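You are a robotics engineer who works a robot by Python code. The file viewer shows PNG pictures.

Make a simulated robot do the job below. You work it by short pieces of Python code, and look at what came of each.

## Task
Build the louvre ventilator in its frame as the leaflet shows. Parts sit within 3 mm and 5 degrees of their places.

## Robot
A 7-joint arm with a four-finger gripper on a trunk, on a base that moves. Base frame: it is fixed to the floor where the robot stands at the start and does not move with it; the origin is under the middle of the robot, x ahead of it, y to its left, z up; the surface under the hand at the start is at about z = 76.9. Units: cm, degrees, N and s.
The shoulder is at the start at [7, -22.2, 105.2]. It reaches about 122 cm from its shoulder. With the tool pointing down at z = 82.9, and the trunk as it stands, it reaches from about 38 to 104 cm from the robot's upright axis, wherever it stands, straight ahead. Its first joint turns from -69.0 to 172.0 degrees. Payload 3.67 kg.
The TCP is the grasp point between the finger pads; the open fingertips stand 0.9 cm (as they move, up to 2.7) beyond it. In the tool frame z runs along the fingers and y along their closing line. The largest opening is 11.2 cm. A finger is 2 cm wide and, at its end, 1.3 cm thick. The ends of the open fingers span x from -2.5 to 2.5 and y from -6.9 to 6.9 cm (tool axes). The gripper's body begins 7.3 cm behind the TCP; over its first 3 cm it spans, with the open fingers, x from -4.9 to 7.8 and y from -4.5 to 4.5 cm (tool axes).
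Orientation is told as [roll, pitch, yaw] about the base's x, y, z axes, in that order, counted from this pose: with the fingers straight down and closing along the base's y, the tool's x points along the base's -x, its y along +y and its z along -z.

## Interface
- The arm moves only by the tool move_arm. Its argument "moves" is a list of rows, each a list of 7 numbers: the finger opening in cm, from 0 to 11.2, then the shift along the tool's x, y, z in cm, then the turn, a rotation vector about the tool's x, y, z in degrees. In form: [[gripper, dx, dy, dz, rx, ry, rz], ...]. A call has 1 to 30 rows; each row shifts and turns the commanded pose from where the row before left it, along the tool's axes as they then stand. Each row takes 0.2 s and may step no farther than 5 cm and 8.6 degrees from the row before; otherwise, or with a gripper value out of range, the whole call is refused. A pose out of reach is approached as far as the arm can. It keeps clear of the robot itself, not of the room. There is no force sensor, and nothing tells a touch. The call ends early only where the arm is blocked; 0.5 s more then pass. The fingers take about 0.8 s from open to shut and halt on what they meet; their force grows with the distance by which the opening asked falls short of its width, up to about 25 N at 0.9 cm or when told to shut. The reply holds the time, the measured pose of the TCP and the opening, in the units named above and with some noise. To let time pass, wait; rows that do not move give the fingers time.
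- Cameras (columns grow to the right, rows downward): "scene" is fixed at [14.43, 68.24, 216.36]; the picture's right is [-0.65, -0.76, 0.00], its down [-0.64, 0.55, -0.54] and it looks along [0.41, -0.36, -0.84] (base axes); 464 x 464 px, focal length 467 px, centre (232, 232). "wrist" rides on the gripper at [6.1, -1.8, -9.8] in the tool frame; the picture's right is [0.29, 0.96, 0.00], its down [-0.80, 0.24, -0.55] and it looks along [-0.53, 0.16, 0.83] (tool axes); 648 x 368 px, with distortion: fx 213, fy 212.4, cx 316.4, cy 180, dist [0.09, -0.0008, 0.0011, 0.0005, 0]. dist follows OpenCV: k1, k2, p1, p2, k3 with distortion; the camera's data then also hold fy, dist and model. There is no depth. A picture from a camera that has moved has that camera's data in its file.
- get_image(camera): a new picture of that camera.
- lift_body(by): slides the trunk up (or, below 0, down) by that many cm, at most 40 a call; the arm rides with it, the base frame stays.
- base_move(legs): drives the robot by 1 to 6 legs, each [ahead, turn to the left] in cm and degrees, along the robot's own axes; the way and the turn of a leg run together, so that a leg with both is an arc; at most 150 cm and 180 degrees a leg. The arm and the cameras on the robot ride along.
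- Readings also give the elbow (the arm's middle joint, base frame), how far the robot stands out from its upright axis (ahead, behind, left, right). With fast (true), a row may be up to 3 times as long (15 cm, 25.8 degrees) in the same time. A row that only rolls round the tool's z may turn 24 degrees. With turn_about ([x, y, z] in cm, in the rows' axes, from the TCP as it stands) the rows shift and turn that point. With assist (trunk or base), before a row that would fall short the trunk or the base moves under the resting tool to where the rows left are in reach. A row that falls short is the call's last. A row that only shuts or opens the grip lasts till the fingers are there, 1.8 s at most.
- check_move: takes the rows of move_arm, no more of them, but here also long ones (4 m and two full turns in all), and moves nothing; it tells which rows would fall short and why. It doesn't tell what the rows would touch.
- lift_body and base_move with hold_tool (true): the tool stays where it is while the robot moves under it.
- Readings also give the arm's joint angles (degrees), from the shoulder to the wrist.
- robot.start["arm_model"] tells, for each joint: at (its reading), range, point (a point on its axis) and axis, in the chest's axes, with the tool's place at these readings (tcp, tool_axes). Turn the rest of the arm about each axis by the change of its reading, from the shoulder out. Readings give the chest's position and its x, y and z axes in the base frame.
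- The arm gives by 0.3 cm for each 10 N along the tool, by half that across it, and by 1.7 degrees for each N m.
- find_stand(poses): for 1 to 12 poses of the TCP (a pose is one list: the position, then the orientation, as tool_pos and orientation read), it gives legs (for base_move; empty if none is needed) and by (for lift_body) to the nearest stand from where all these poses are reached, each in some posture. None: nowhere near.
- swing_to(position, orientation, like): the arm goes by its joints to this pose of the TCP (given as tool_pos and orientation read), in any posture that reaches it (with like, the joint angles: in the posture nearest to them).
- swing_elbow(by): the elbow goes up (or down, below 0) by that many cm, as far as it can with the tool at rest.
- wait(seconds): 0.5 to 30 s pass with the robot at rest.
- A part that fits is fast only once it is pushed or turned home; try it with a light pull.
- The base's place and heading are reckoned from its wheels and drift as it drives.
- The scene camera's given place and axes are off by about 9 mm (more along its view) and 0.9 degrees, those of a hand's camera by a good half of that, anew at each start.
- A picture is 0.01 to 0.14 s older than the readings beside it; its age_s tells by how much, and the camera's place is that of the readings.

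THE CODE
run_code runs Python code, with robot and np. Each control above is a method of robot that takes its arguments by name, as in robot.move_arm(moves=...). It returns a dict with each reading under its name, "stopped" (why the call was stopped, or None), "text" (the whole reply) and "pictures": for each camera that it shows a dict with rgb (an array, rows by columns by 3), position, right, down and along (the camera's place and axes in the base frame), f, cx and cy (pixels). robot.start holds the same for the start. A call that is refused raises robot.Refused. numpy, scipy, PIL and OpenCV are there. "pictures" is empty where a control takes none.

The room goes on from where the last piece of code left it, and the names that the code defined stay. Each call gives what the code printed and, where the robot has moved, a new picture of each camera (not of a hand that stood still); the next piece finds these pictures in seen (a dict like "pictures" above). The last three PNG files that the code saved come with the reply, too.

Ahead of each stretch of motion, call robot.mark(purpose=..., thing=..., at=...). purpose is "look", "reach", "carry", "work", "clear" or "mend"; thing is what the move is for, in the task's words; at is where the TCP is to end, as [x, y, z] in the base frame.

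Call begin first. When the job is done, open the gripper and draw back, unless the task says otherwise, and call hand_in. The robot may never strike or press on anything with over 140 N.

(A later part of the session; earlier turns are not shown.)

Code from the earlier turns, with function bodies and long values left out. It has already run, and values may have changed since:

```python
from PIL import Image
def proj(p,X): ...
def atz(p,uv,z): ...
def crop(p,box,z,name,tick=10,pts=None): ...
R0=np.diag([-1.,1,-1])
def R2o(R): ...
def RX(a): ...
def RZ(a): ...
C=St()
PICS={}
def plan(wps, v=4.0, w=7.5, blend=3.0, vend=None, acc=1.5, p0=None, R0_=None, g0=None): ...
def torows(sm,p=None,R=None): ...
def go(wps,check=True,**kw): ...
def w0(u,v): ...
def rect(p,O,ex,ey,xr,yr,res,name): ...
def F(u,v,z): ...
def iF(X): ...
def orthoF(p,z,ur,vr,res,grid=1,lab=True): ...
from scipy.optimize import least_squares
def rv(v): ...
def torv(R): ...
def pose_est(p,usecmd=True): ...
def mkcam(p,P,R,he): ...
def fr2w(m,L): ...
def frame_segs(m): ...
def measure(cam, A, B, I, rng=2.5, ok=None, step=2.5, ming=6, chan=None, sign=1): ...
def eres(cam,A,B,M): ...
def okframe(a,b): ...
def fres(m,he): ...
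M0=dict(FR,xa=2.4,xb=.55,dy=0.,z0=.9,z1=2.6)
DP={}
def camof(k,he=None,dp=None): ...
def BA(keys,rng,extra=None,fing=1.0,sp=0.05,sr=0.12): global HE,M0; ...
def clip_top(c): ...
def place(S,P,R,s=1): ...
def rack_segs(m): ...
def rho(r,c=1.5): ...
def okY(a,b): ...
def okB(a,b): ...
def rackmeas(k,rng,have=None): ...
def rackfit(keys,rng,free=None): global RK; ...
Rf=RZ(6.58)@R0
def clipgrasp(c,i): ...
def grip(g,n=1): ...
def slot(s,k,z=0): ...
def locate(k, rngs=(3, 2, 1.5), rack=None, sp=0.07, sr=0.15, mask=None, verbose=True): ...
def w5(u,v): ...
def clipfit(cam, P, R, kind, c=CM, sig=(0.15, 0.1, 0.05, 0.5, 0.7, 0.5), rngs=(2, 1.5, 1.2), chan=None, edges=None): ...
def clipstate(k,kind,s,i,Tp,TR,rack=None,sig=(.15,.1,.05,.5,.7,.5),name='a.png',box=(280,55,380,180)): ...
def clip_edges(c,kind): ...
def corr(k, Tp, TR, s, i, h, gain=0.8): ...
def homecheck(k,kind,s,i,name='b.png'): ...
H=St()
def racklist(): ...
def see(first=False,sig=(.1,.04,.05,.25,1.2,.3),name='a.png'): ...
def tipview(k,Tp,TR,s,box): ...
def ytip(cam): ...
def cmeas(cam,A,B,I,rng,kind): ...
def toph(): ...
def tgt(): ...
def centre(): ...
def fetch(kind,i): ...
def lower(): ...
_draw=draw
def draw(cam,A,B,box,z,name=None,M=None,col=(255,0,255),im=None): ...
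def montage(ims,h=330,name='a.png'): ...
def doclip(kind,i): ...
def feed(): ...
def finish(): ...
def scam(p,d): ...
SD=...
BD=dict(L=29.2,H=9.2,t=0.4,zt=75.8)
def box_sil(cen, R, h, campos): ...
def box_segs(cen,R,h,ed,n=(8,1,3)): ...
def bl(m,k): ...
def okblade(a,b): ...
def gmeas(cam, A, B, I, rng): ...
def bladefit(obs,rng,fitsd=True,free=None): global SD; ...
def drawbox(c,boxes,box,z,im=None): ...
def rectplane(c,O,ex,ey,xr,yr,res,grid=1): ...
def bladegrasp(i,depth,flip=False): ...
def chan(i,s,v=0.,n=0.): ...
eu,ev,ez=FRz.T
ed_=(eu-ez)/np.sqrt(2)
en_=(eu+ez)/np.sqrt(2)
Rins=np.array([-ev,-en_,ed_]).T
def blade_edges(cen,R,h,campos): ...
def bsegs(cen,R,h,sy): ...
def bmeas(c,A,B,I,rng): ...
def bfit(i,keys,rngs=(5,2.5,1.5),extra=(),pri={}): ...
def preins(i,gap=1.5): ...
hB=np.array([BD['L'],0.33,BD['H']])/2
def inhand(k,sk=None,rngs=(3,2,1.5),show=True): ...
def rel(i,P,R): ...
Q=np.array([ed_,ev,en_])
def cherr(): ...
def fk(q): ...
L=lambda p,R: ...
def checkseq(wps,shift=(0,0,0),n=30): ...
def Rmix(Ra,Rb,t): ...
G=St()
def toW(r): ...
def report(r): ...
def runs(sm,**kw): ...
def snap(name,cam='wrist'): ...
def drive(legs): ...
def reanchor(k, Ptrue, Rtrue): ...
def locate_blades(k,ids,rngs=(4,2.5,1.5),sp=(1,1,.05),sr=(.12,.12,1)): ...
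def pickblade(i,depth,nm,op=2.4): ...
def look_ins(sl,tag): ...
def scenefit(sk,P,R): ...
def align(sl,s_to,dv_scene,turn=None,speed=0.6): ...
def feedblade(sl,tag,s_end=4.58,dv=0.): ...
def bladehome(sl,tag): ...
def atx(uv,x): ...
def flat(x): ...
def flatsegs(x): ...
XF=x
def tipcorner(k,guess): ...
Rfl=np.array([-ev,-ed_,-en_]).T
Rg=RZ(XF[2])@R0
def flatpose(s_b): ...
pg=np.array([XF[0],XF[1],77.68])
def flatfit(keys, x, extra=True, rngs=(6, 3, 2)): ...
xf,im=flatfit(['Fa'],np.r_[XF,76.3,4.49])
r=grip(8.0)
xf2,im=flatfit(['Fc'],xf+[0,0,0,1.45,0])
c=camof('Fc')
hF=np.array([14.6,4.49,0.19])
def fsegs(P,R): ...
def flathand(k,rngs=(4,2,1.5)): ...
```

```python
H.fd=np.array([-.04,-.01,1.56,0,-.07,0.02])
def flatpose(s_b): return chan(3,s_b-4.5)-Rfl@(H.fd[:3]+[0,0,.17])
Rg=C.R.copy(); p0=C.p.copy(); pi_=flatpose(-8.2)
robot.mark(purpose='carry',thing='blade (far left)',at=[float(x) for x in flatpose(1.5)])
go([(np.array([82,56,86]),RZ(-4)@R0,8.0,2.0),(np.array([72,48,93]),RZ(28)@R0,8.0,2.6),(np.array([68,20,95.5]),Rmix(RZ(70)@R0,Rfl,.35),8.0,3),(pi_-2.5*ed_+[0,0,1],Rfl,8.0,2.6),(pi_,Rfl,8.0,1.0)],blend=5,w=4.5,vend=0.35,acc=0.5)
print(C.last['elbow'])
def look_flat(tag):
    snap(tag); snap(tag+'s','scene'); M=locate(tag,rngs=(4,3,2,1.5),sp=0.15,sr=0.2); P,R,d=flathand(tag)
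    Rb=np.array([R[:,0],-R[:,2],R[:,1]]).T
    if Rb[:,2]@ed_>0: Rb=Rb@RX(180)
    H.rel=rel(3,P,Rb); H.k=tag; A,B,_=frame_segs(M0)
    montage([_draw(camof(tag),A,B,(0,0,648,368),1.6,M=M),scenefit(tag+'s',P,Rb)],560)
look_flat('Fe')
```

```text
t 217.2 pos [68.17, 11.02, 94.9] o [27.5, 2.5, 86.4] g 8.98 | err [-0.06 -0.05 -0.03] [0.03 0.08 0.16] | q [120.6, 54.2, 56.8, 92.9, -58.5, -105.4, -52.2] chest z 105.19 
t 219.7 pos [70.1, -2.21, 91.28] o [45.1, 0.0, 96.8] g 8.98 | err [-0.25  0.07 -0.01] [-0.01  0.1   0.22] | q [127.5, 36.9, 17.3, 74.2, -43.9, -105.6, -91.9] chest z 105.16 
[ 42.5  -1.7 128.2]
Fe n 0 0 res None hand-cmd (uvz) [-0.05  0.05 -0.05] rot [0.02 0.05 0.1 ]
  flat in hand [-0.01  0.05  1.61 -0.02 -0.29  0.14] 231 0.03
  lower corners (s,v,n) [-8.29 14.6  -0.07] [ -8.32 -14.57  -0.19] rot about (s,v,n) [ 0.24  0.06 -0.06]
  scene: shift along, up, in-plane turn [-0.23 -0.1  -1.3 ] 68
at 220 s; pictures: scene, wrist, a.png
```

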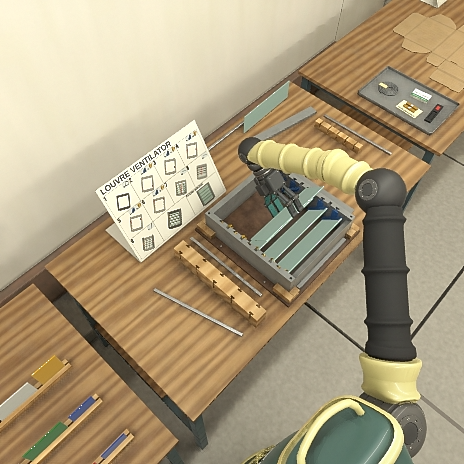

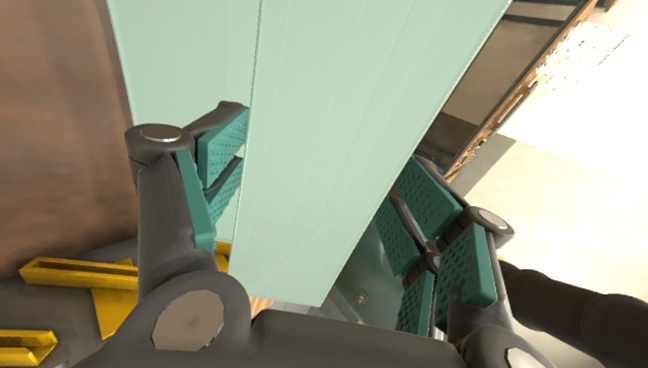

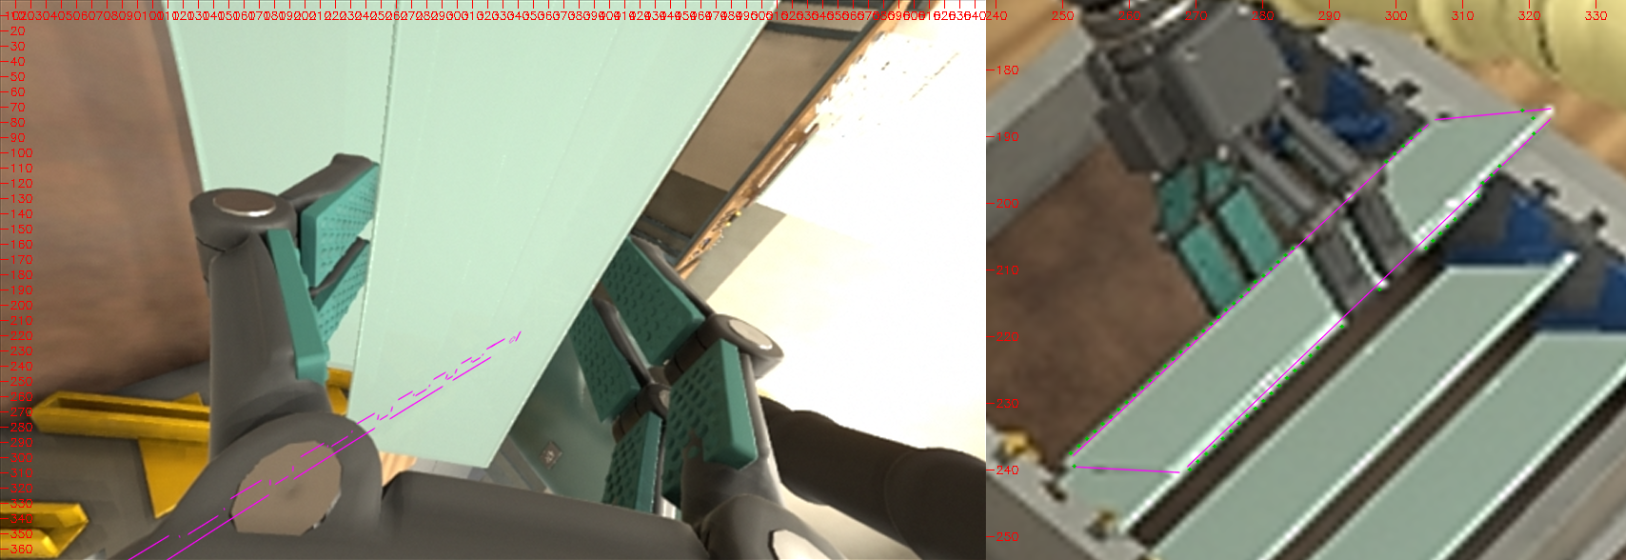

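```python
def chsegs():
    A=[];B=[];I=[]
    def add(a,b,i): A.append(a);B.append(b);I.append(i)
    for i in (2,3,4):
        for s0 in np.arange(-3,4,1.):
            add(chan(i,s0,13.42,-.56),chan(i,s0+1,13.42,-.56),en_); add(chan(i,s0,13.42,-.26),chan(i,s0+1,13.42,-.26),-en_); add(chan(i,s0,13.42,.22),chan(i,s0+1,13.42,.22),en_)
        add(chan(i,4.82,13.42,-.4),chan(i,4.82,13.42,.4),-ed_); add(chan(i,4.82,13.55,.55),chan(i,4.82,14.6,.55),-ed_)
        add(slot(1,i,-1.3)+1.19*eu-.23*ev,slot(1,i,-4)+1.19*eu-.23*ev,-eu)
    n=len(A)
    for v in np.arange(-13,12,2.): add(chan(2,4.5,v,.12),chan(2,4.5,v+2,.12),-ed_)
    return np.array(A),np.array(B),np.array(I),n
def locate_ch(k,sp=.12,sr=.18):
    A,B,I,n=chsegs()
    for rng in (3,2,1.5):
        c=camof(k); M1=measure(c,A[:n],B[:n],I[:n],rng,lambda a,b:a[0]>a[2]+55 and a[1]>a[2]+40 and not b[1]>b[0],chan=[.5,.5,0],ming=4,step=2.5)
        M2=measure(c,A[n:],B[n:],I[n:],rng,lambda a,b:a[1]>a[0]+4 and a[1]>130 and b[0]>b[1]+5,chan=[0,.4,.6],ming=5,step=4); M2[:,0]+=n; M=np.vstack([M1,M2])
        s=least_squares(lambda d:np.r_[rho(eres(camof(k,None,d),A,B,M)/.6),d[:3]/sp,d[3:]/sr],DP.get(k,np.zeros(6)),x_scale=.1); DP[k]=s.x
    c=camof(k); p=PICS[k]; cov=np.linalg.inv(s.jac.T@s.jac)[:3,:3]
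    print(k,len(M1),len(M2),'res',np.round(np.median(np.abs(eres(c,A,B,M))),2),'hand-cmd (s,v,n)',Q@(c['P']-p['cp']),'+-',np.sqrt(np.diag(Q@cov@Q.T)),'rot',Q@torv(c['R']@p['cR'].T))
    return _draw(c,A,B,(0,150,260,368),3,M=M)
def flatrel(k):
    c=camof(k); R=c['R']@rv(H.fd[3:])@R0; P=c['P']+c['R']@H.fd[:3]-.17*R[:,2]; Rb=np.array([R[:,0],-R[:,2],R[:,1]]).T
    if Rb[:,2]@ed_>0: Rb=Rb@RX(180)
    H.rel=rel(3,P,Rb); A,B,I=fsegs(P+.17*R[:,2],R); M=measure(c,A,B,I,3,lambda a,b:a[1]>a[0]+3 and a[1]>120 and b[1]<a[1]-45,chan=[0,.4,.6],ming=8,step=2); r=eres(c,A,B,M)/M[:,6]
    print('  held blade residual px',[(n,int(m.sum()),round(float(np.median(r[m])),2)) for n,m in (('upper',M[:,0]<20),('lower',(M[:,0]>=22)&(M[:,0]<42)),('end',M[:,0]>=42)) if m.any()])
    sc=scam(PICS[k+'s'],SD); u=proj(sc,P).astype(int)
    return P,Rb,drawbox(sc,[(P,Rb,hB)],(u[0]-46,u[1]-40,u[0]+46,u[1]+40),8)
DP.pop('Fe'); i1=locate_ch('Fe'); P,Rb,i2=flatrel('Fe'); montage([i1,i2],640)
```

```text
Fe 140 30 res 0.07 hand-cmd (s,v,n) [-0.01  0.01 -0.09] +- [0.03 0.07 0.05] rot [-0.17 -0.06  0.17]
  lower corners (s,v,n) [-8.28 14.59 -0.12] [ -8.2  -14.57  -0.06] rot about (s,v,n) [-0.1  -0.06  0.15]
  held blade residual px [('upper', 134, 0.43), ('lower', 58, -1.21)]
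at 220 s; pictures: a.png
```

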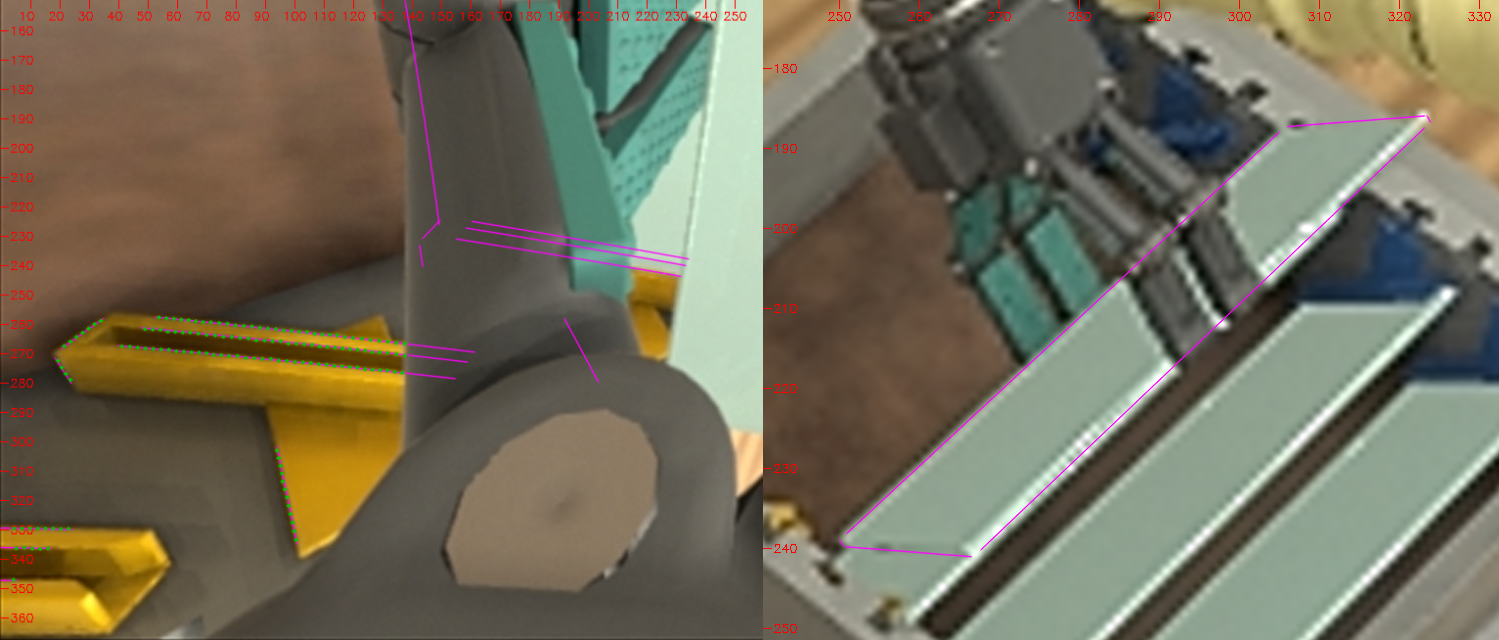

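```python
import inspect
print(C.p, C.g, R2o(C.R))
```

```text
[70.35 -2.28 91.29] 8.0 [45.    0.   96.58]
at 220 s; pictures: none, as the robot has not moved
```

```python
tgt=flatpose(-4.8); print(Q@(tgt-C.p), Q@(C.p-flatpose(-8.2)))
tgt=C.p+3.45*ed_+0.11*en_
robot.mark(purpose='carry',thing='fourth blade',at=[float(x) for x in tgt+6.3*ed_])
go([(tgt,None,None,0.9)],vend=0.3)
k='Ff'; snap(k); snap(k+'s','scene'); im1=locate_ch(k); P,Rb,im2=flatrel(k); montage([im1,im2],560); print(cherr())
```

```text
[3.4 0.  0. ] [0. 0. 0.]
t 221.0 pos [72.8, -1.95, 89.03] o [45.1, 0.0, 96.8] g 8.98 | err [-0.05  0.04  0.1 ] [-0.01  0.1   0.22] | q [123.0, 35.0, 18.4, 69.3, -43.1, -105.4, -93.5] chest z 105.16 
Ff 144 25 res 0.08 hand-cmd (s,v,n) [ 0.02 -0.01 -0.06] +- [0.02 0.06 0.04] rot [-0.16  0.14  0.16]
  lower corners (s,v,n) [-4.81 14.58  0.01] [ -4.73 -14.58   0.06] rot about (s,v,n) [-0.09  0.14  0.14]
  held blade residual px [('upper', 135, 0.43), ('lower', 52, -1.09)]
[-0.1   0.05  0.04]
at 221 s; pictures: scene, wrist, a.png
```

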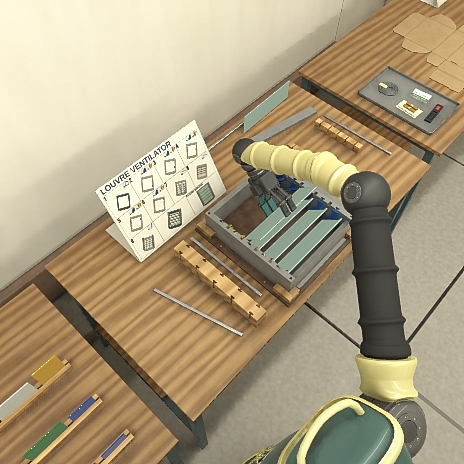

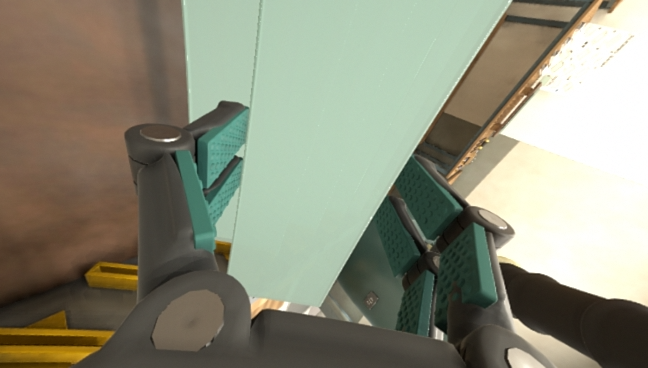

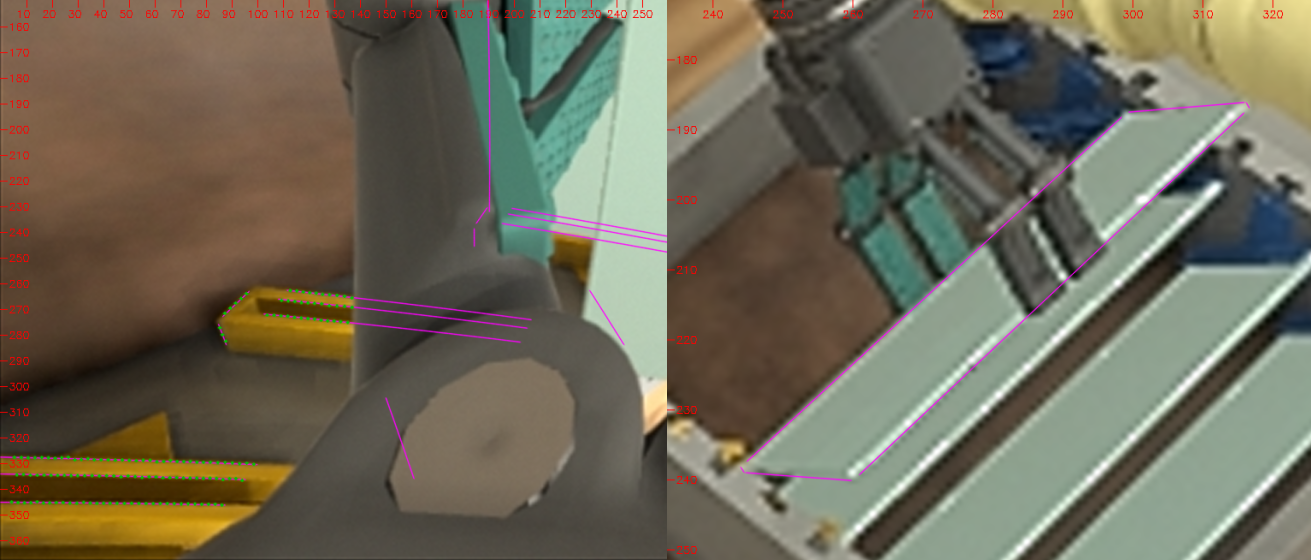

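```python
e0=cherr()
go([(C.p+1.7*ed_,None,None,0.4)],vend=0.3); print(e0,cherr())
k='Fg'; snap(k); snap(k+'s','scene'); im1=locate_ch(k); P,Rb,im2=flatrel(k); montage([im1,im2],560)
```

```text
t 222.4 pos [74.08, -1.73, 87.65] o [45.2, -0.1, 96.7] g 8.98 | err [ 0.04  0.12 -0.08] [0.08 0.21 0.12] | q [120.7, 34.0, 18.8, 66.6, -42.6, -105.4, -94.4] chest z 105.16 
[-0.1   0.05  0.04] [ 0.09  0.12 -0.02]
Fg 132 21 res 0.08 hand-cmd (s,v,n) [ 0.05 -0.01 -0.06] +- [0.02 0.09 0.05] rot [-0.1   0.18  0.17]
  lower corners (s,v,n) [-3.08 14.58  0.03] [ -3.01 -14.58   0.05] rot about (s,v,n) [-0.03  0.18  0.15]
  held blade residual px [('upper', 135, 0.46), ('lower', 48, -1.0)]
at 222 s; pictures: scene, wrist, a.png
```

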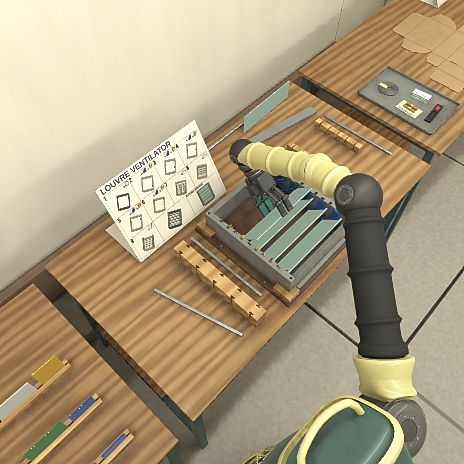

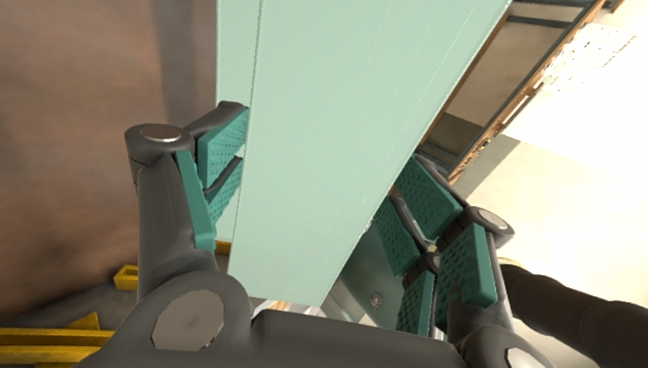

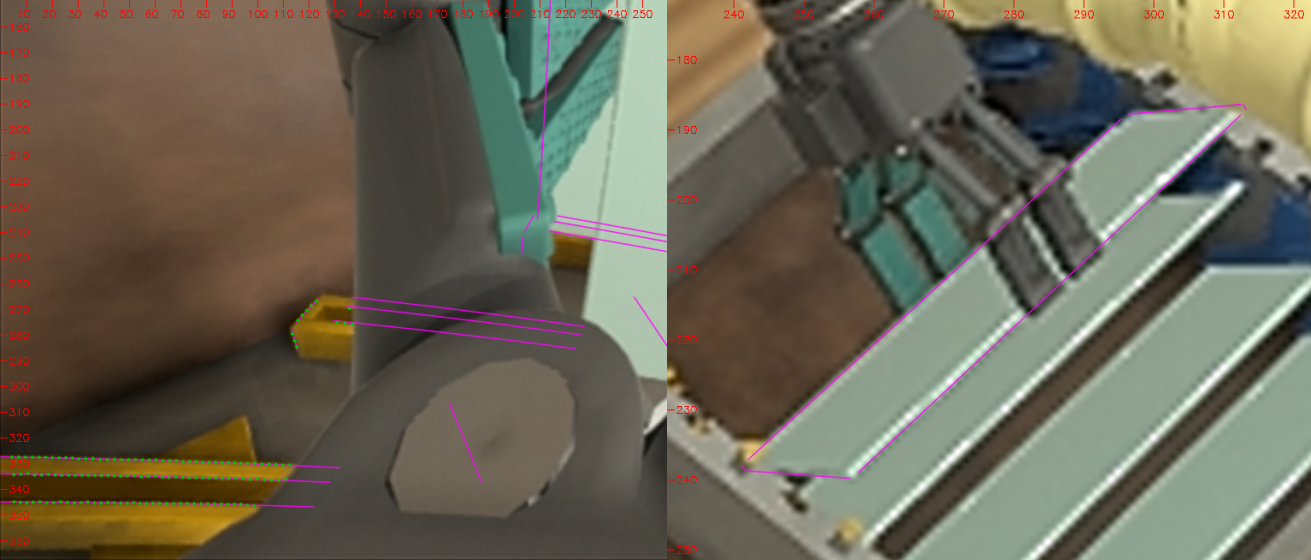

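```python
go([(C.p+4.5*ed_,None,None,1.1)],vend=0.3); print(cherr())
k='Fh'; snap(k); snap(k+'s','scene'); P,Rb,im2=flatrel(k); montage([im2],560)
```

```text
t 224.0 pos [77.17, -1.43, 84.4] o [45.1, 0.0, 96.7] g 8.98 | err [-0.03  0.06 -0.15] [-0.01  0.1   0.12] | q [114.8, 31.3, 20.0, 59.3, -41.5, -105.6, -96.7] chest z 105.16 
[ 0.09  0.06 -0.12]
  lower corners (s,v,n) [ 1.47 14.61  0.05] [  1.48 -14.55   0.04] rot about (s,v,n) [0.04 0.06 0.02]
  held blade residual px [('upper', 60, 0.42), ('lower', 110, 0.01)]
at 224 s; pictures: scene, wrist, a.png
```

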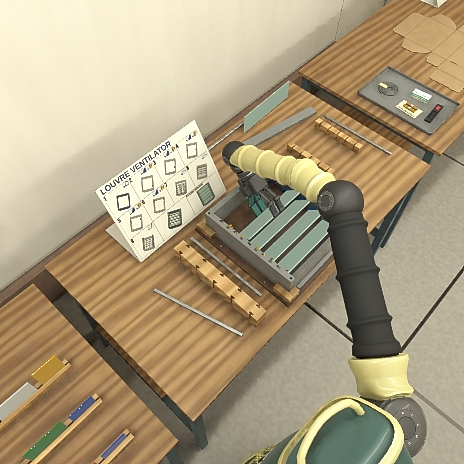

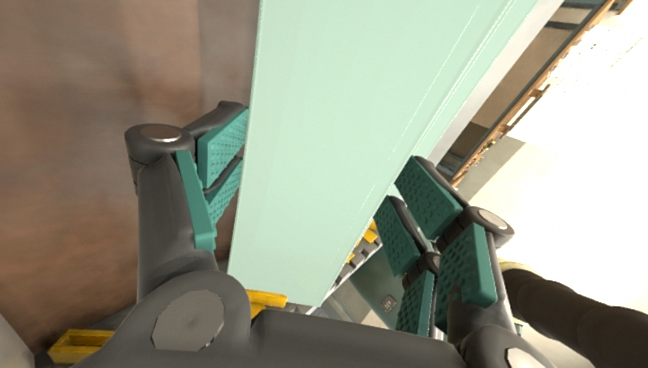

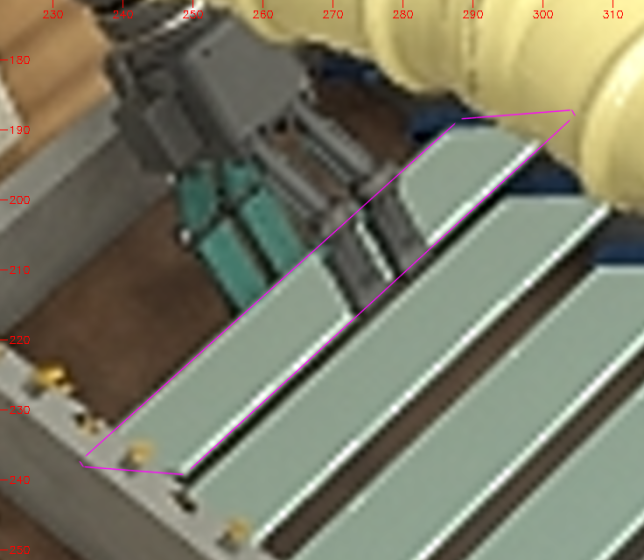

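```python
tgt=C.p+7*en_+[0,0,5]
robot.mark(purpose='clear',thing='fourth blade',at=[float(x) for x in tgt])
grip(10.0)
go([(C.p+2.5*en_,None,10.0,1.5),(C.p+6*en_+[0,0,1],None,10.0,2.5),(tgt,None,9.0,2.5)],blend=1.5)
k='Fi'; snap(k); snap(k+'s','scene'); montage([scenefit(k+'s',chan(3,0),Rins@R0)],520)
```

```text
t 224.7 pos [77.07, -1.47, 84.46] o [45.1, -0.1, 96.7] g 10.0 | err [-0.13  0.02 -0.09] [0.09 0.11 0.12] | q [114.7, 31.3, 19.9, 59.3, -41.5, -105.6, -96.7] chest z 105.16 
t 226.7 pos [81.98, -0.96, 94.5] o [45.1, -0.1, 96.4] g 8.99 | err [-0.14 -0.04  0.  ] [ 0.09  0.11 -0.18] | q [115.2, 25.0, 15.8, 46.0, -36.6, -115.0, -103.8] chest z 105.44 
  scene: shift along, up, in-plane turn [ 1.04  0.14 -0.22] 75
at 227 s; pictures: scene, wrist, a.png
```

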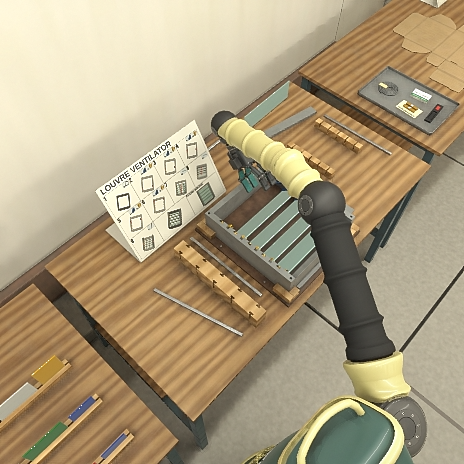

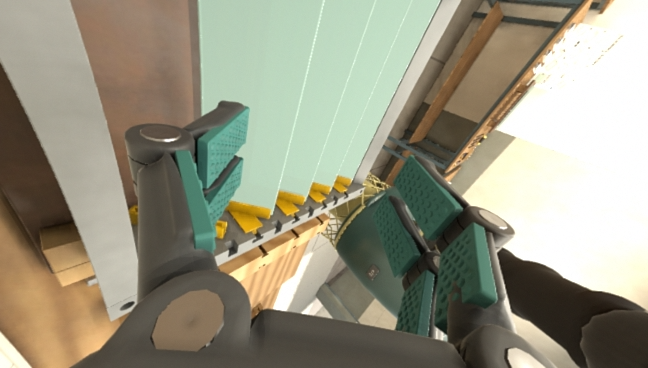

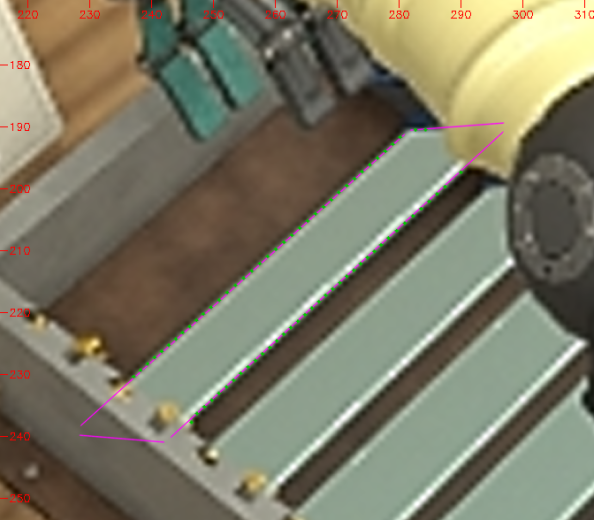

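```python
am=robot.start['arm_model']; print(am)
print({k:v for k,v in C.raw.items() if k not in('pictures','text')})
print(R2o(Rins),R2o(Rf),R2o(Rfl)); print(G.R,G.t); print(BD); print(M0)
```

```text
{'at': [162.19, -0.32, 20.89, 109.93, -7.43, -53.47, 24.46], 'range': [[-66.0, 170.0], [-23.0, 147.0], [-147.0, 147.0], [2.0, 144.0], [-164.0, 164.0], [-115.0, 115.0], [-172.0, 172.0]], 'point': [[6.98, -13.6, 0.01], [6.98, -22.13, 0.01], [11.75, -22.03, 14.87], [26.13, -20.52, 48.47], [39.53, -14.94, 42.25], [63.4, -4.07, 22.83], [63.4, -4.07, 17.33]], 'axis': [[0.0, -1.0, 0.0002], [0.9521, -0.0001, -0.3057], [0.3057, 0.0059, 0.9521], [-0.341, 0.9343, 0.1038], [0.7315, 0.3331, -0.595], [0.4146, -0.91, 0.0002], [0.0004, 0.0, -1.0]], 'slides': [False, False, False, False, False, False, False], 'tcp': [63.41, -4.07, 0.68], 'tool_axes': [[-1.0, -0.0006, -0.0004], [-0.0006, 1.0, 0.0], [0.0004, 0.0, -1.0]]}
{'stopped': None, 't': 226.7, 'tool_pos': [81.76, -0.89, 94.5], 'orientation': [45.1, -0.1, 96.5], 'gripper_width': 8.99, 'joint angles': [115.2, 25.0, 15.8, 46.0, -36.6, -115.0, -103.8], 'elbow': [51.3, 8.25, 122.38], "joints allow a turn about the tool's z of": [310.0, -60.0], 'trunk travel left (down, up)': [-50.0, 34.0], 'robot x, y, heading': [-0.57, 51.15, 0.4], 'stands out': [103.2, 28.0, 30.0, 59.9], 'chest position': [-0.46, 50.8, 105.44], 'chest axes': [[1.0, 0.0067, -0.0003], [-0.0067, 1.0, 0.0008], [0.0003, -0.0008, 1.0]]}
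[-45.     0.    96.58] [0.   0.   6.58] [45.    0.   96.58]
[[ 1.  0.  0.]
 [-0.  1.  0.]
 [ 0.  0.  1.]] [0.22 0.08 0.  ]
{'L': 29.2, 'H': np.float64(8.929489308815413), 't': 0.33, 'zt': np.float64(75.94998470914851), 'x1': np.float64(58.78701529266683), 'y1': np.float64(54.7011483485466), 'a1': np.float64(6.01967444847137), 'x2': np.float64(58.285772116398576), 'y2': np.float64(59.42529441110233), 'a2': np.float64(6.493950674043445), 'x3': np.float64(96.97163611598175), 'y3': np.float64(57.747669232841346), 'a3': np.float64(-17.740124193093383), 'x4': np.float64(55.85684339882339), 'y4': np.float64(-44.8815485136621), 'a4': np.float64(98.67160806871344), 'x5': np.float64(117.77755979690231), 'y5': np.float64(-38.58735182893586), 'a5': np.float64(98.65828410597508)}
{'fu': np.float64(71.20357208926885), 'fv': np.float64(-10.18546411894733), 'fyaw': np.float64(0.07923124513222506), 'fz': np.float64(86.08332987748226), 'hw': np.float64(14.969603312454462), 'th': np.float64(2.023213317645463), 'hl': np.float64(18.795431447399228), 'pit': np.float64(6.197089002364855), 'sh': np.float64(0.7398150085831903), 'sn': np.float64(0.3), 'd1': np.float64(0.32), 'd2': np.float64(0.895393913753728), 'nw': np.float64(0.5280888309395547), 'nd': np.float64(1.2939232560525156), 'ha': np.float64(17.791725743285873), 'hb': np.float64(15.978627638748659), 'hr': np.float64(0.39763990727727605), 'ry': np.float64(16.743038119610002), 'frx': np.float64(-0.005063112481702824), 'fry': np.float64(0.00691353737434311), 'xa': np.float64(2.446535399852339), 'xb': np.float64(0.5374261501259977), 'dy': np.float64(0.04309251408690584), 'z0': np.float64(0.8119111611697787), 'z1': np.float64(2.626753655832618)}
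at 227 s; pictures: none, as the robot has not moved
```

```python
print(list(PICS.keys()))
ims=[PICS[k]['rgb'] for k in ['B5_1','B5z','B4_1','L4a']]
Image.fromarray(np.vstack([np.hstack(ims[:2]),np.hstack(ims[2:])])).save('a.png')
sc=scam(PICS['Fis'],SD)
Image.fromarray(crop(scam(PICS['SB'],SD),(190,60,410,230),6,None)).save('b.png')
```

```text
['W0', 'W1', 'S1', 'W2', 'S2', 'W3', 'S3', 'W4', 'S4', 'W5', 'W6', 'W7', 'S7', 'W8', 'W9', 'W10', 'W11', 'B1a', 'B1b', 'B1c', 'B1d', 'B1e', 'B1f', 'B1g', 'B1h', 'B1i', 'Y2a', 'Y2_1', 'Y2_2', 'Y2_3', 'Y2_4', 'Y2_5', 'Y2z', 'B2a', 'B2_1', 'B2_2', 'B2_3', 'B2_4', 'B2_5', 'B2_6', 'B2_7', 'B2z', 'Y3a', 'Y3_1', 'Y3_2', 'Y3_3', 'Y3_4', 'Y3z', 'B3a', 'B3_1', 'B3_2', 'B3_3', 'B3_4', 'B3_5', 'B3z', 'Y4a', 'Y4_1', 'Y4_2', 'Y4_3', 'Y4_4', 'Y4z', 'B4a', 'B4_1', 'B4_2', 'B4_3', 'B4_4', 'B4z', 'Y5a', 'Y5_1', 'Y5_2', 'Y5_3', 'Y5_4', 'Y5z', 'B5a', 'B5_1', 'B5_2', 'B5_3', 'B5_4', 'B5z', 'SB', 'S0', 'L4a', 'L4b', 'L4g', 'L4h', 'I3a', 'I3as', 'I3b', 'I3bs', 'I3c', 'I3d', 'I3ds', 'P1', 'P1s', 'L1g', 'I2a', 'I2as', 'I2b', 'I2bs', 'I2c', 'I2c2', 'I2d', 'I2ds', 'L2b', 'L2g', 'I1a', 'I1as', 'I1b', 'I1bs', 'I1c', 'I1c2', 'I1d', 'I1ds', 'L3b', 'L3g', 'SF', 'Fa', 'Fb', 'Fc', 'Fd', 'Fe', 'Fes', 'Ff', 'Ffs', 'Fg', 'Fgs', 'Fh', 'Fhs', 'Fi', 'Fis']
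at 227 s; pictures: a.png, b.png
```

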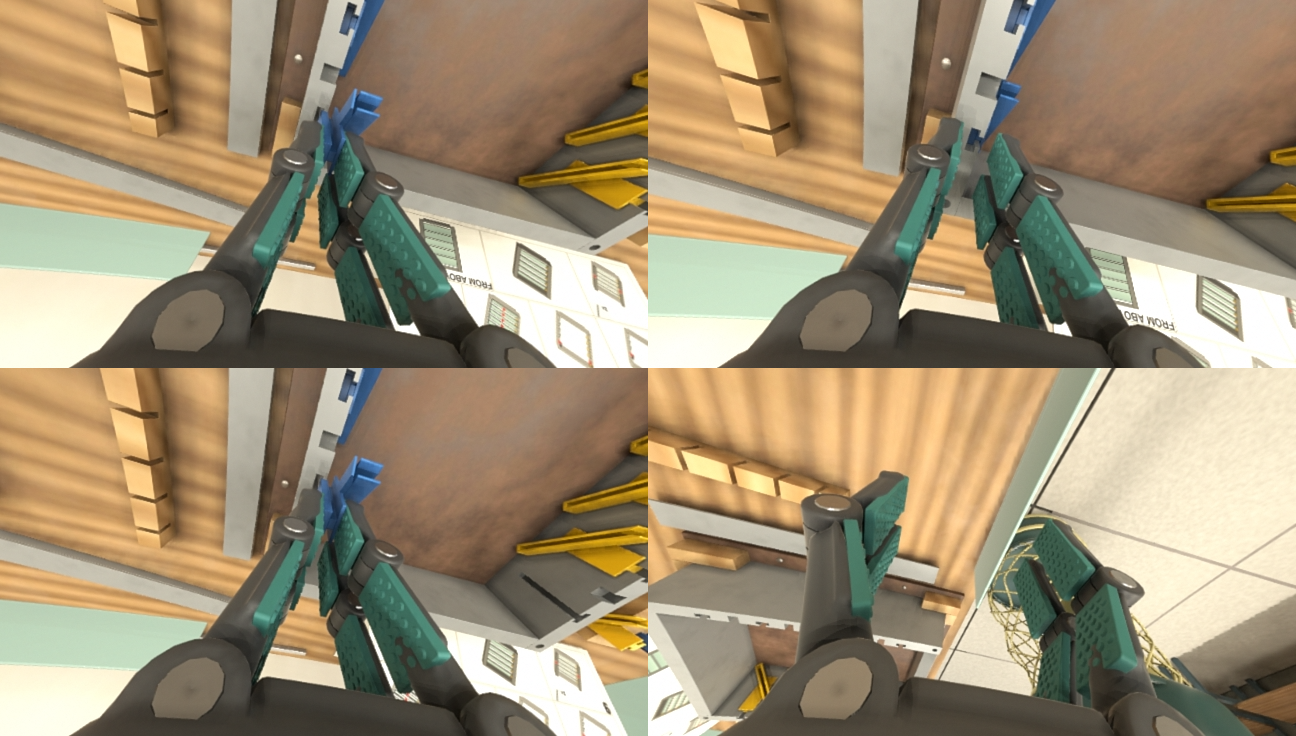

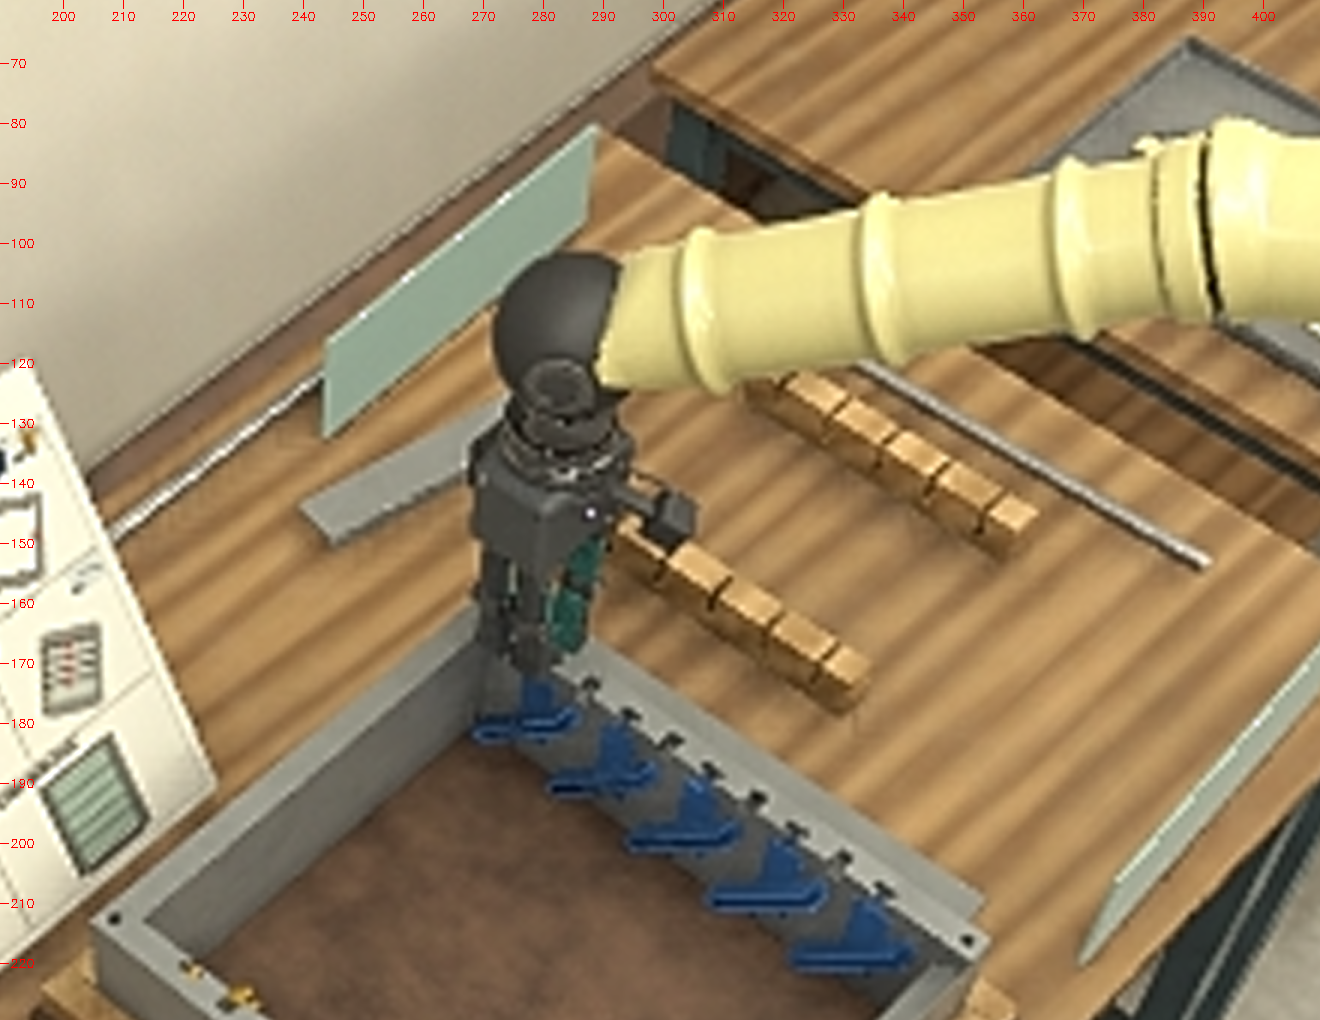

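```python
sc=scam(PICS['Fis'],SD)
Image.fromarray(crop(sc,(0,0,464,464),3,None,tick=20)).save('a.png')
for uv in [(300,61),(230,116),(204,138)]:
    print(uv,[np.round(atz(sc,uv,z),1) for z in (0,10,40,60,76)])
for uv in [(289,81),(243,118),(205,143),(45,272)]: print('table',atz(sc,uv,75.95))
```

```text
(300, 61) [array([ 197.8, -152.6,    0. ]), array([ 189.3, -142.4,   10. ]), array([ 163.9, -111.5,   40. ]), array([146.9, -90.9,  60. ]), array([133.3, -74.4,  76. ])]
(230, 116) [array([187.3, -78.2,  -0. ]), array([179.3, -71.4,  10. ]), array([155.3, -50.8,  40. ]), array([139.3, -37.2,  60. ]), array([126.5, -26.2,  76. ])]
(204, 138) [array([182.8, -53.1,   0. ]), array([175. , -47.4,  10. ]), array([151.6, -30.4,  40. ]), array([136., -19.,  60.]), array([123.6,  -9.9,  76. ])]
table [126.58 -60.85  75.95]
table [122.13 -29.69  75.95]
table [121.2   -8.56  75.95]
table [109.68  68.96  75.95]
at 227 s; pictures: a.png
```

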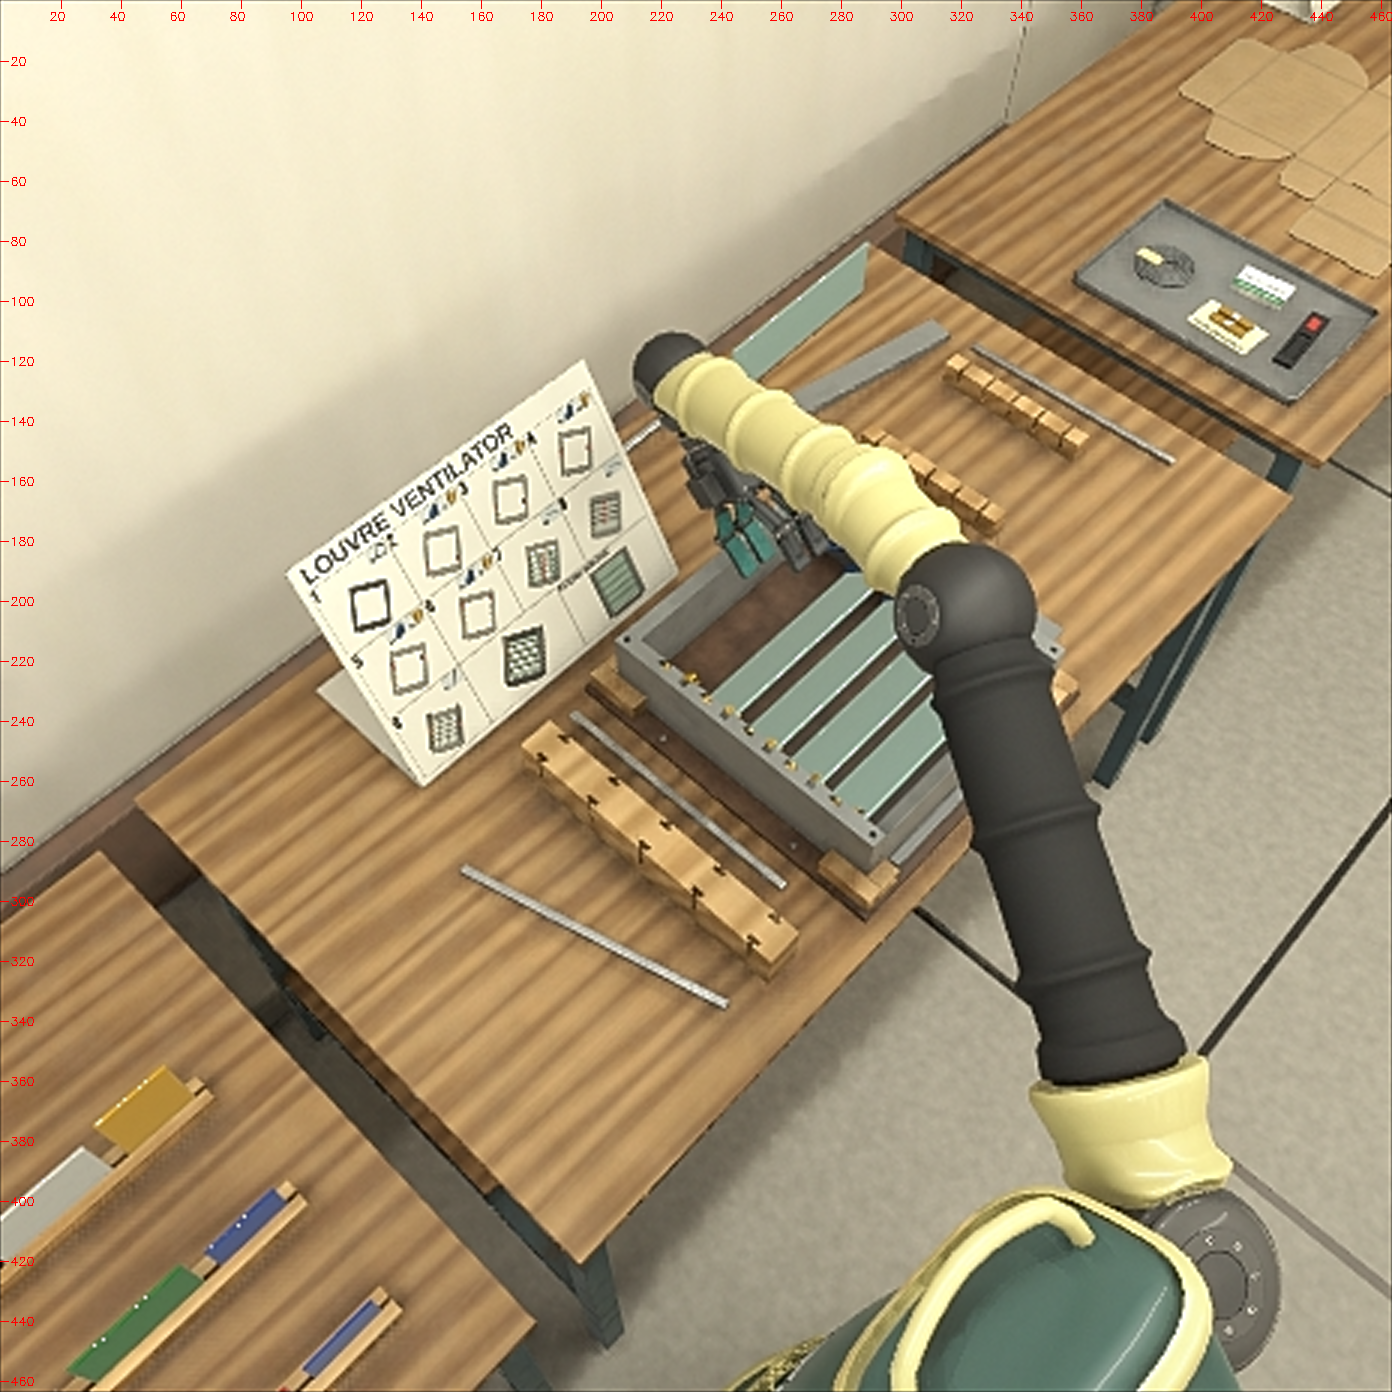

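```python
am=robot.start['arm_model']; RG=np.array(am['range'])
def ikq(P,R,base,q0,cz=105.2,wq=0.002,qref=None):
    Rb=RZ(base[2]); p=Rb.T@(np.array(P)-[base[0],base[1],cz]); Rr=Rb.T@R; qref=q0 if qref is None else qref
    def f(q):
        _,t,Rt=fk(q); return np.r_[t-p,torv(Rt@Rr.T)*.3,(q-qref)*wq]
    s=least_squares(f,np.clip(q0,RG[:,0]+.1,RG[:,1]-.1),bounds=(RG[:,0],RG[:,1])); return s.x,np.linalg.norm(s.fun[:6])
Ry=lambda a:RZ(a)@R0
pg5,Rg5=bladegrasp(5,2.0)
KP={'hov5':(pg5+Rg5@[7.5,-.5,-8.5],Rg5),'g5':(pg5,Rg5),'pre4':(chan(4,-4.2-3-4.5-5.2),Rins),'in4':(chan(4,-5.2),Rins),
 'bd':([119.3,-18,78.8],Ry(97)),'ba':([75,19.7,78.8],Ry(6.5)),'bb':([67.5,38,78.8],Ry(21)),'bc':([86,-60,78.8],Ry(7)),
 'n0':(fr2w(M0,[-9.3,0,1.5]),Ry(96.6)),'n0h':(fr2w(M0,[-9.3,0,8]),Ry(96.6)),'n3':(fr2w(M0,[9.3,0,1.5]),Ry(96.6)),'s1':([77,-25,79.5],Ry(6)),'s2':([108.5,-38,79.5],Ry(85)),'sl':(fr2w(M0,[0,15.2,3]),Ry(6.6)),'sr':(fr2w(M0,[0,-15.2,3]),Ry(6.6))}
for base in [(17,-8,0),(17,-8,10),(18,-15,7),(19,-22,7),(18,-18,15)]:
    print(base); sh=np.array([base[0],base[1],105.2])+RZ(base[2])@[7,-22.2,0]
    for k,(P,R) in KP.items():
        q0=np.array([140,15,20,80,-10,-55,24-R2o(R)[2]],float); q,e=ikq(P,R,base,q0); w=np.array(P)-22.15*R[:,2]
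        print('   %5s d=%.0f e=%.2f'%(k,np.linalg.norm(w-sh),e),np.round(q).astype(int))
```

```text
(17, -8, 0)
    hov5 d=97 e=0.00 [ 114   14   15   36  -19  -79 -102]
      g5 d=94 e=0.00 [114  12  15  48 -20 -68 -95]
    pre4 d=42 e=0.00 [ 132   16   60  139 -119  -69   34]
     in4 d=50 e=0.00 [ 119   17   56  129 -130  -69   30]
      bd d=96 e=0.00 [106  -2  17  41 -17 -67 -84]
      ba d=71 e=0.00 [136 -23  40  98 -22 -37  55]
      bb d=81 e=0.00 [109 -23  69  81 -67 -66  75]
      bc d=69 e=0.00 [141  33  -7 102 -34 -38  -6]
      n0 d=47 e=0.00 [160 -11  34 132  -6 -25 -56]
     n0h d=48 e=0.00 [165  -6  35 131  -7 -34 -55]
      n3 d=64 e=0.00 [146 -10  27 109 -11 -37 -60]
      s1 d=53 e=0.00 [144   3   8 124 -20 -21  18]
      s2 d=85 e=0.00 [122  15  12  73 -23 -52 -76]
      sl d=64 e=0.00 [154 -20  39 110  -4 -38  40]
      sr d=52 e=0.00 [155   1  18 126 -17 -31  23]
(17, -8, 10)
    hov5 d=94 e=0.00 [ 122   26    9   49  -22  -73 -100]
      g5 d=91 e=0.00 [121  23   9  59 -22 -63 -94]
    pre4 d=38 e=0.00 [ 135   24   54  144 -119  -72   37]
     in4 d=46 e=0.00 [ 121   26   51  135 -131  -72   33]
      bd d=92 e=0.00 [113  10  13  54 -18 -60 -82]
      ba d=68 e=0.00 [141 -23  28 104  -3 -32  42]
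      bb d=78 e=0.00 [126 -23  49  87 -38 -48  64]
      bc d=66 e=0.00 [150  38 -22 106 -33 -35  -8]
      n0 d=43 e=0.00 [161  -7  25 137  -4 -23 -56]
     n0h d=45 e=0.00 [167  -3  27 136  -6 -32 -55]
      n3 d=60 e=0.00 [148  -4  18 115 -11 -34 -60]
      s1 d=50 e=0.00 [147   9  -2 129 -20 -18  17]
      s2 d=81 e=0.00 [127  25   5  80 -25 -48 -75]
      sl d=60 e=0.00 [154 -15  32 115  -3 -35  40]
      sr d=48 e=0.00 [158   5   7 132 -16 -28  23]
(18, -15, 7)
    hov5 d=93 e=0.00 [122  20  11  52 -21 -71 -95]
      g5 d=90 e=0.00 [120  16  12  60 -21 -62 -90]
    pre4 d=44 e=0.00 [ 136   11   57  137 -114  -68   41]
     in4 d=50 e=0.00 [ 122   13   53  128 -126  -70   37]
      bd d=94 e=0.00 [111   2  15  51 -17 -62 -78]
      ba d=73 e=0.00 [135 -23  38  94 -21 -39  59]
      bb d=84 e=0.00 [106 -23  69  74 -66 -69  76]
      bc d=63 e=0.00 [147  32 -14 110 -33 -32  -2]
      n0 d=48 e=0.00 [160 -13  34 131  -2 -26 -52]
     n0h d=49 e=0.00 [166  -9  36 130  -3 -34 -51]
      n3 d=64 e=0.00 [147 -11  25 109  -8 -37 -56]
      s1 d=51 e=0.00 [145   1   7 128 -16 -19  22]
      s2 d=81 e=0.00 [126  17   8  81 -23 -48 -71]
      sl d=65 e=0.00 [153 -21  37 107  -2 -39  44]
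      sr d=50 e=0.00 [156  -1  17 129 -13 -29  28]
(19, -22, 7)
    hov5 d=91 e=0.00 [124  16  12  57 -20 -69 -91]
      g5 d=89 e=0.00 [121  12  13  63 -20 -61 -85]
    pre4 d=49 e=0.00 [ 140    1   58  131 -109  -63   43]
     in4 d=54 e=0.00 [ 125    3   54  123 -121  -66   40]
      bd d=94 e=0.00 [110  -2  16  49 -16 -63 -75]
      ba d=78 e=0.00 [127 -23  45  86 -33 -47  70]
      bb d=90 e=2.45 [ 85 -23  90  69 -96 -84  78]
      bc d=60 e=0.00 [146  26 -11 115 -31 -29   3]
      n0 d=53 e=0.00 [160 -18  39 125   1 -29 -48]
     n0h d=54 e=0.00 [165 -13  41 124   0 -36 -47]
      n3 d=67 e=0.00 [146 -16  28 104  -6 -39 -53]
      s1 d=52 e=0.00 [145  -4  13 126 -12 -19  26]
      s2 d=80 e=0.00 [126  12  10  82 -21 -46 -67]
      sl d=70 e=0.00 [149 -23  43 100  -9 -43  54]
      sr d=52 e=0.00 [156  -6  23 126  -9 -30  32]
(18, -18, 15)
    hov5 d=90 e=0.00 [128  26   6  61 -23 -68 -92]
      g5 d=87 e=0.00 [125  23   7  67 -22 -59 -87]
    pre4 d=43 e=0.00 [ 138   13   53  138 -112  -68   44]
     in4 d=49 e=0.00 [ 124   16   50  130 -125  -71   40]
      bd d=91 e=0.00 [114   9  12  58 -17 -58 -76]
      ba d=73 e=0.00 [136 -23  30  96 -10 -37  53]
      bb d=84 e=0.00 [116 -23  54  74 -48 -58  70]
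      bc d=60 e=0.00 [152  33 -24 115 -31 -29  -2]
      n0 d=47 e=0.00 [160 -12  30 132   0 -25 -50]
     n0h d=48 e=0.00 [166  -8  31 131  -1 -33 -49]
      n3 d=63 e=0.00 [147  -8  20 111  -7 -36 -55]
      s1 d=48 e=0.00 [147   3   2 131 -14 -16  22]
      s2 d=78 e=0.00 [130  23   2  86 -23 -45 -69]
      sl d=65 e=0.00 [152 -19  32 108   0 -38  45]
      sr d=48 e=0.00 [158   1  12 131 -11 -28  29]
at 227 s; pictures: none, as the robot has not moved
```

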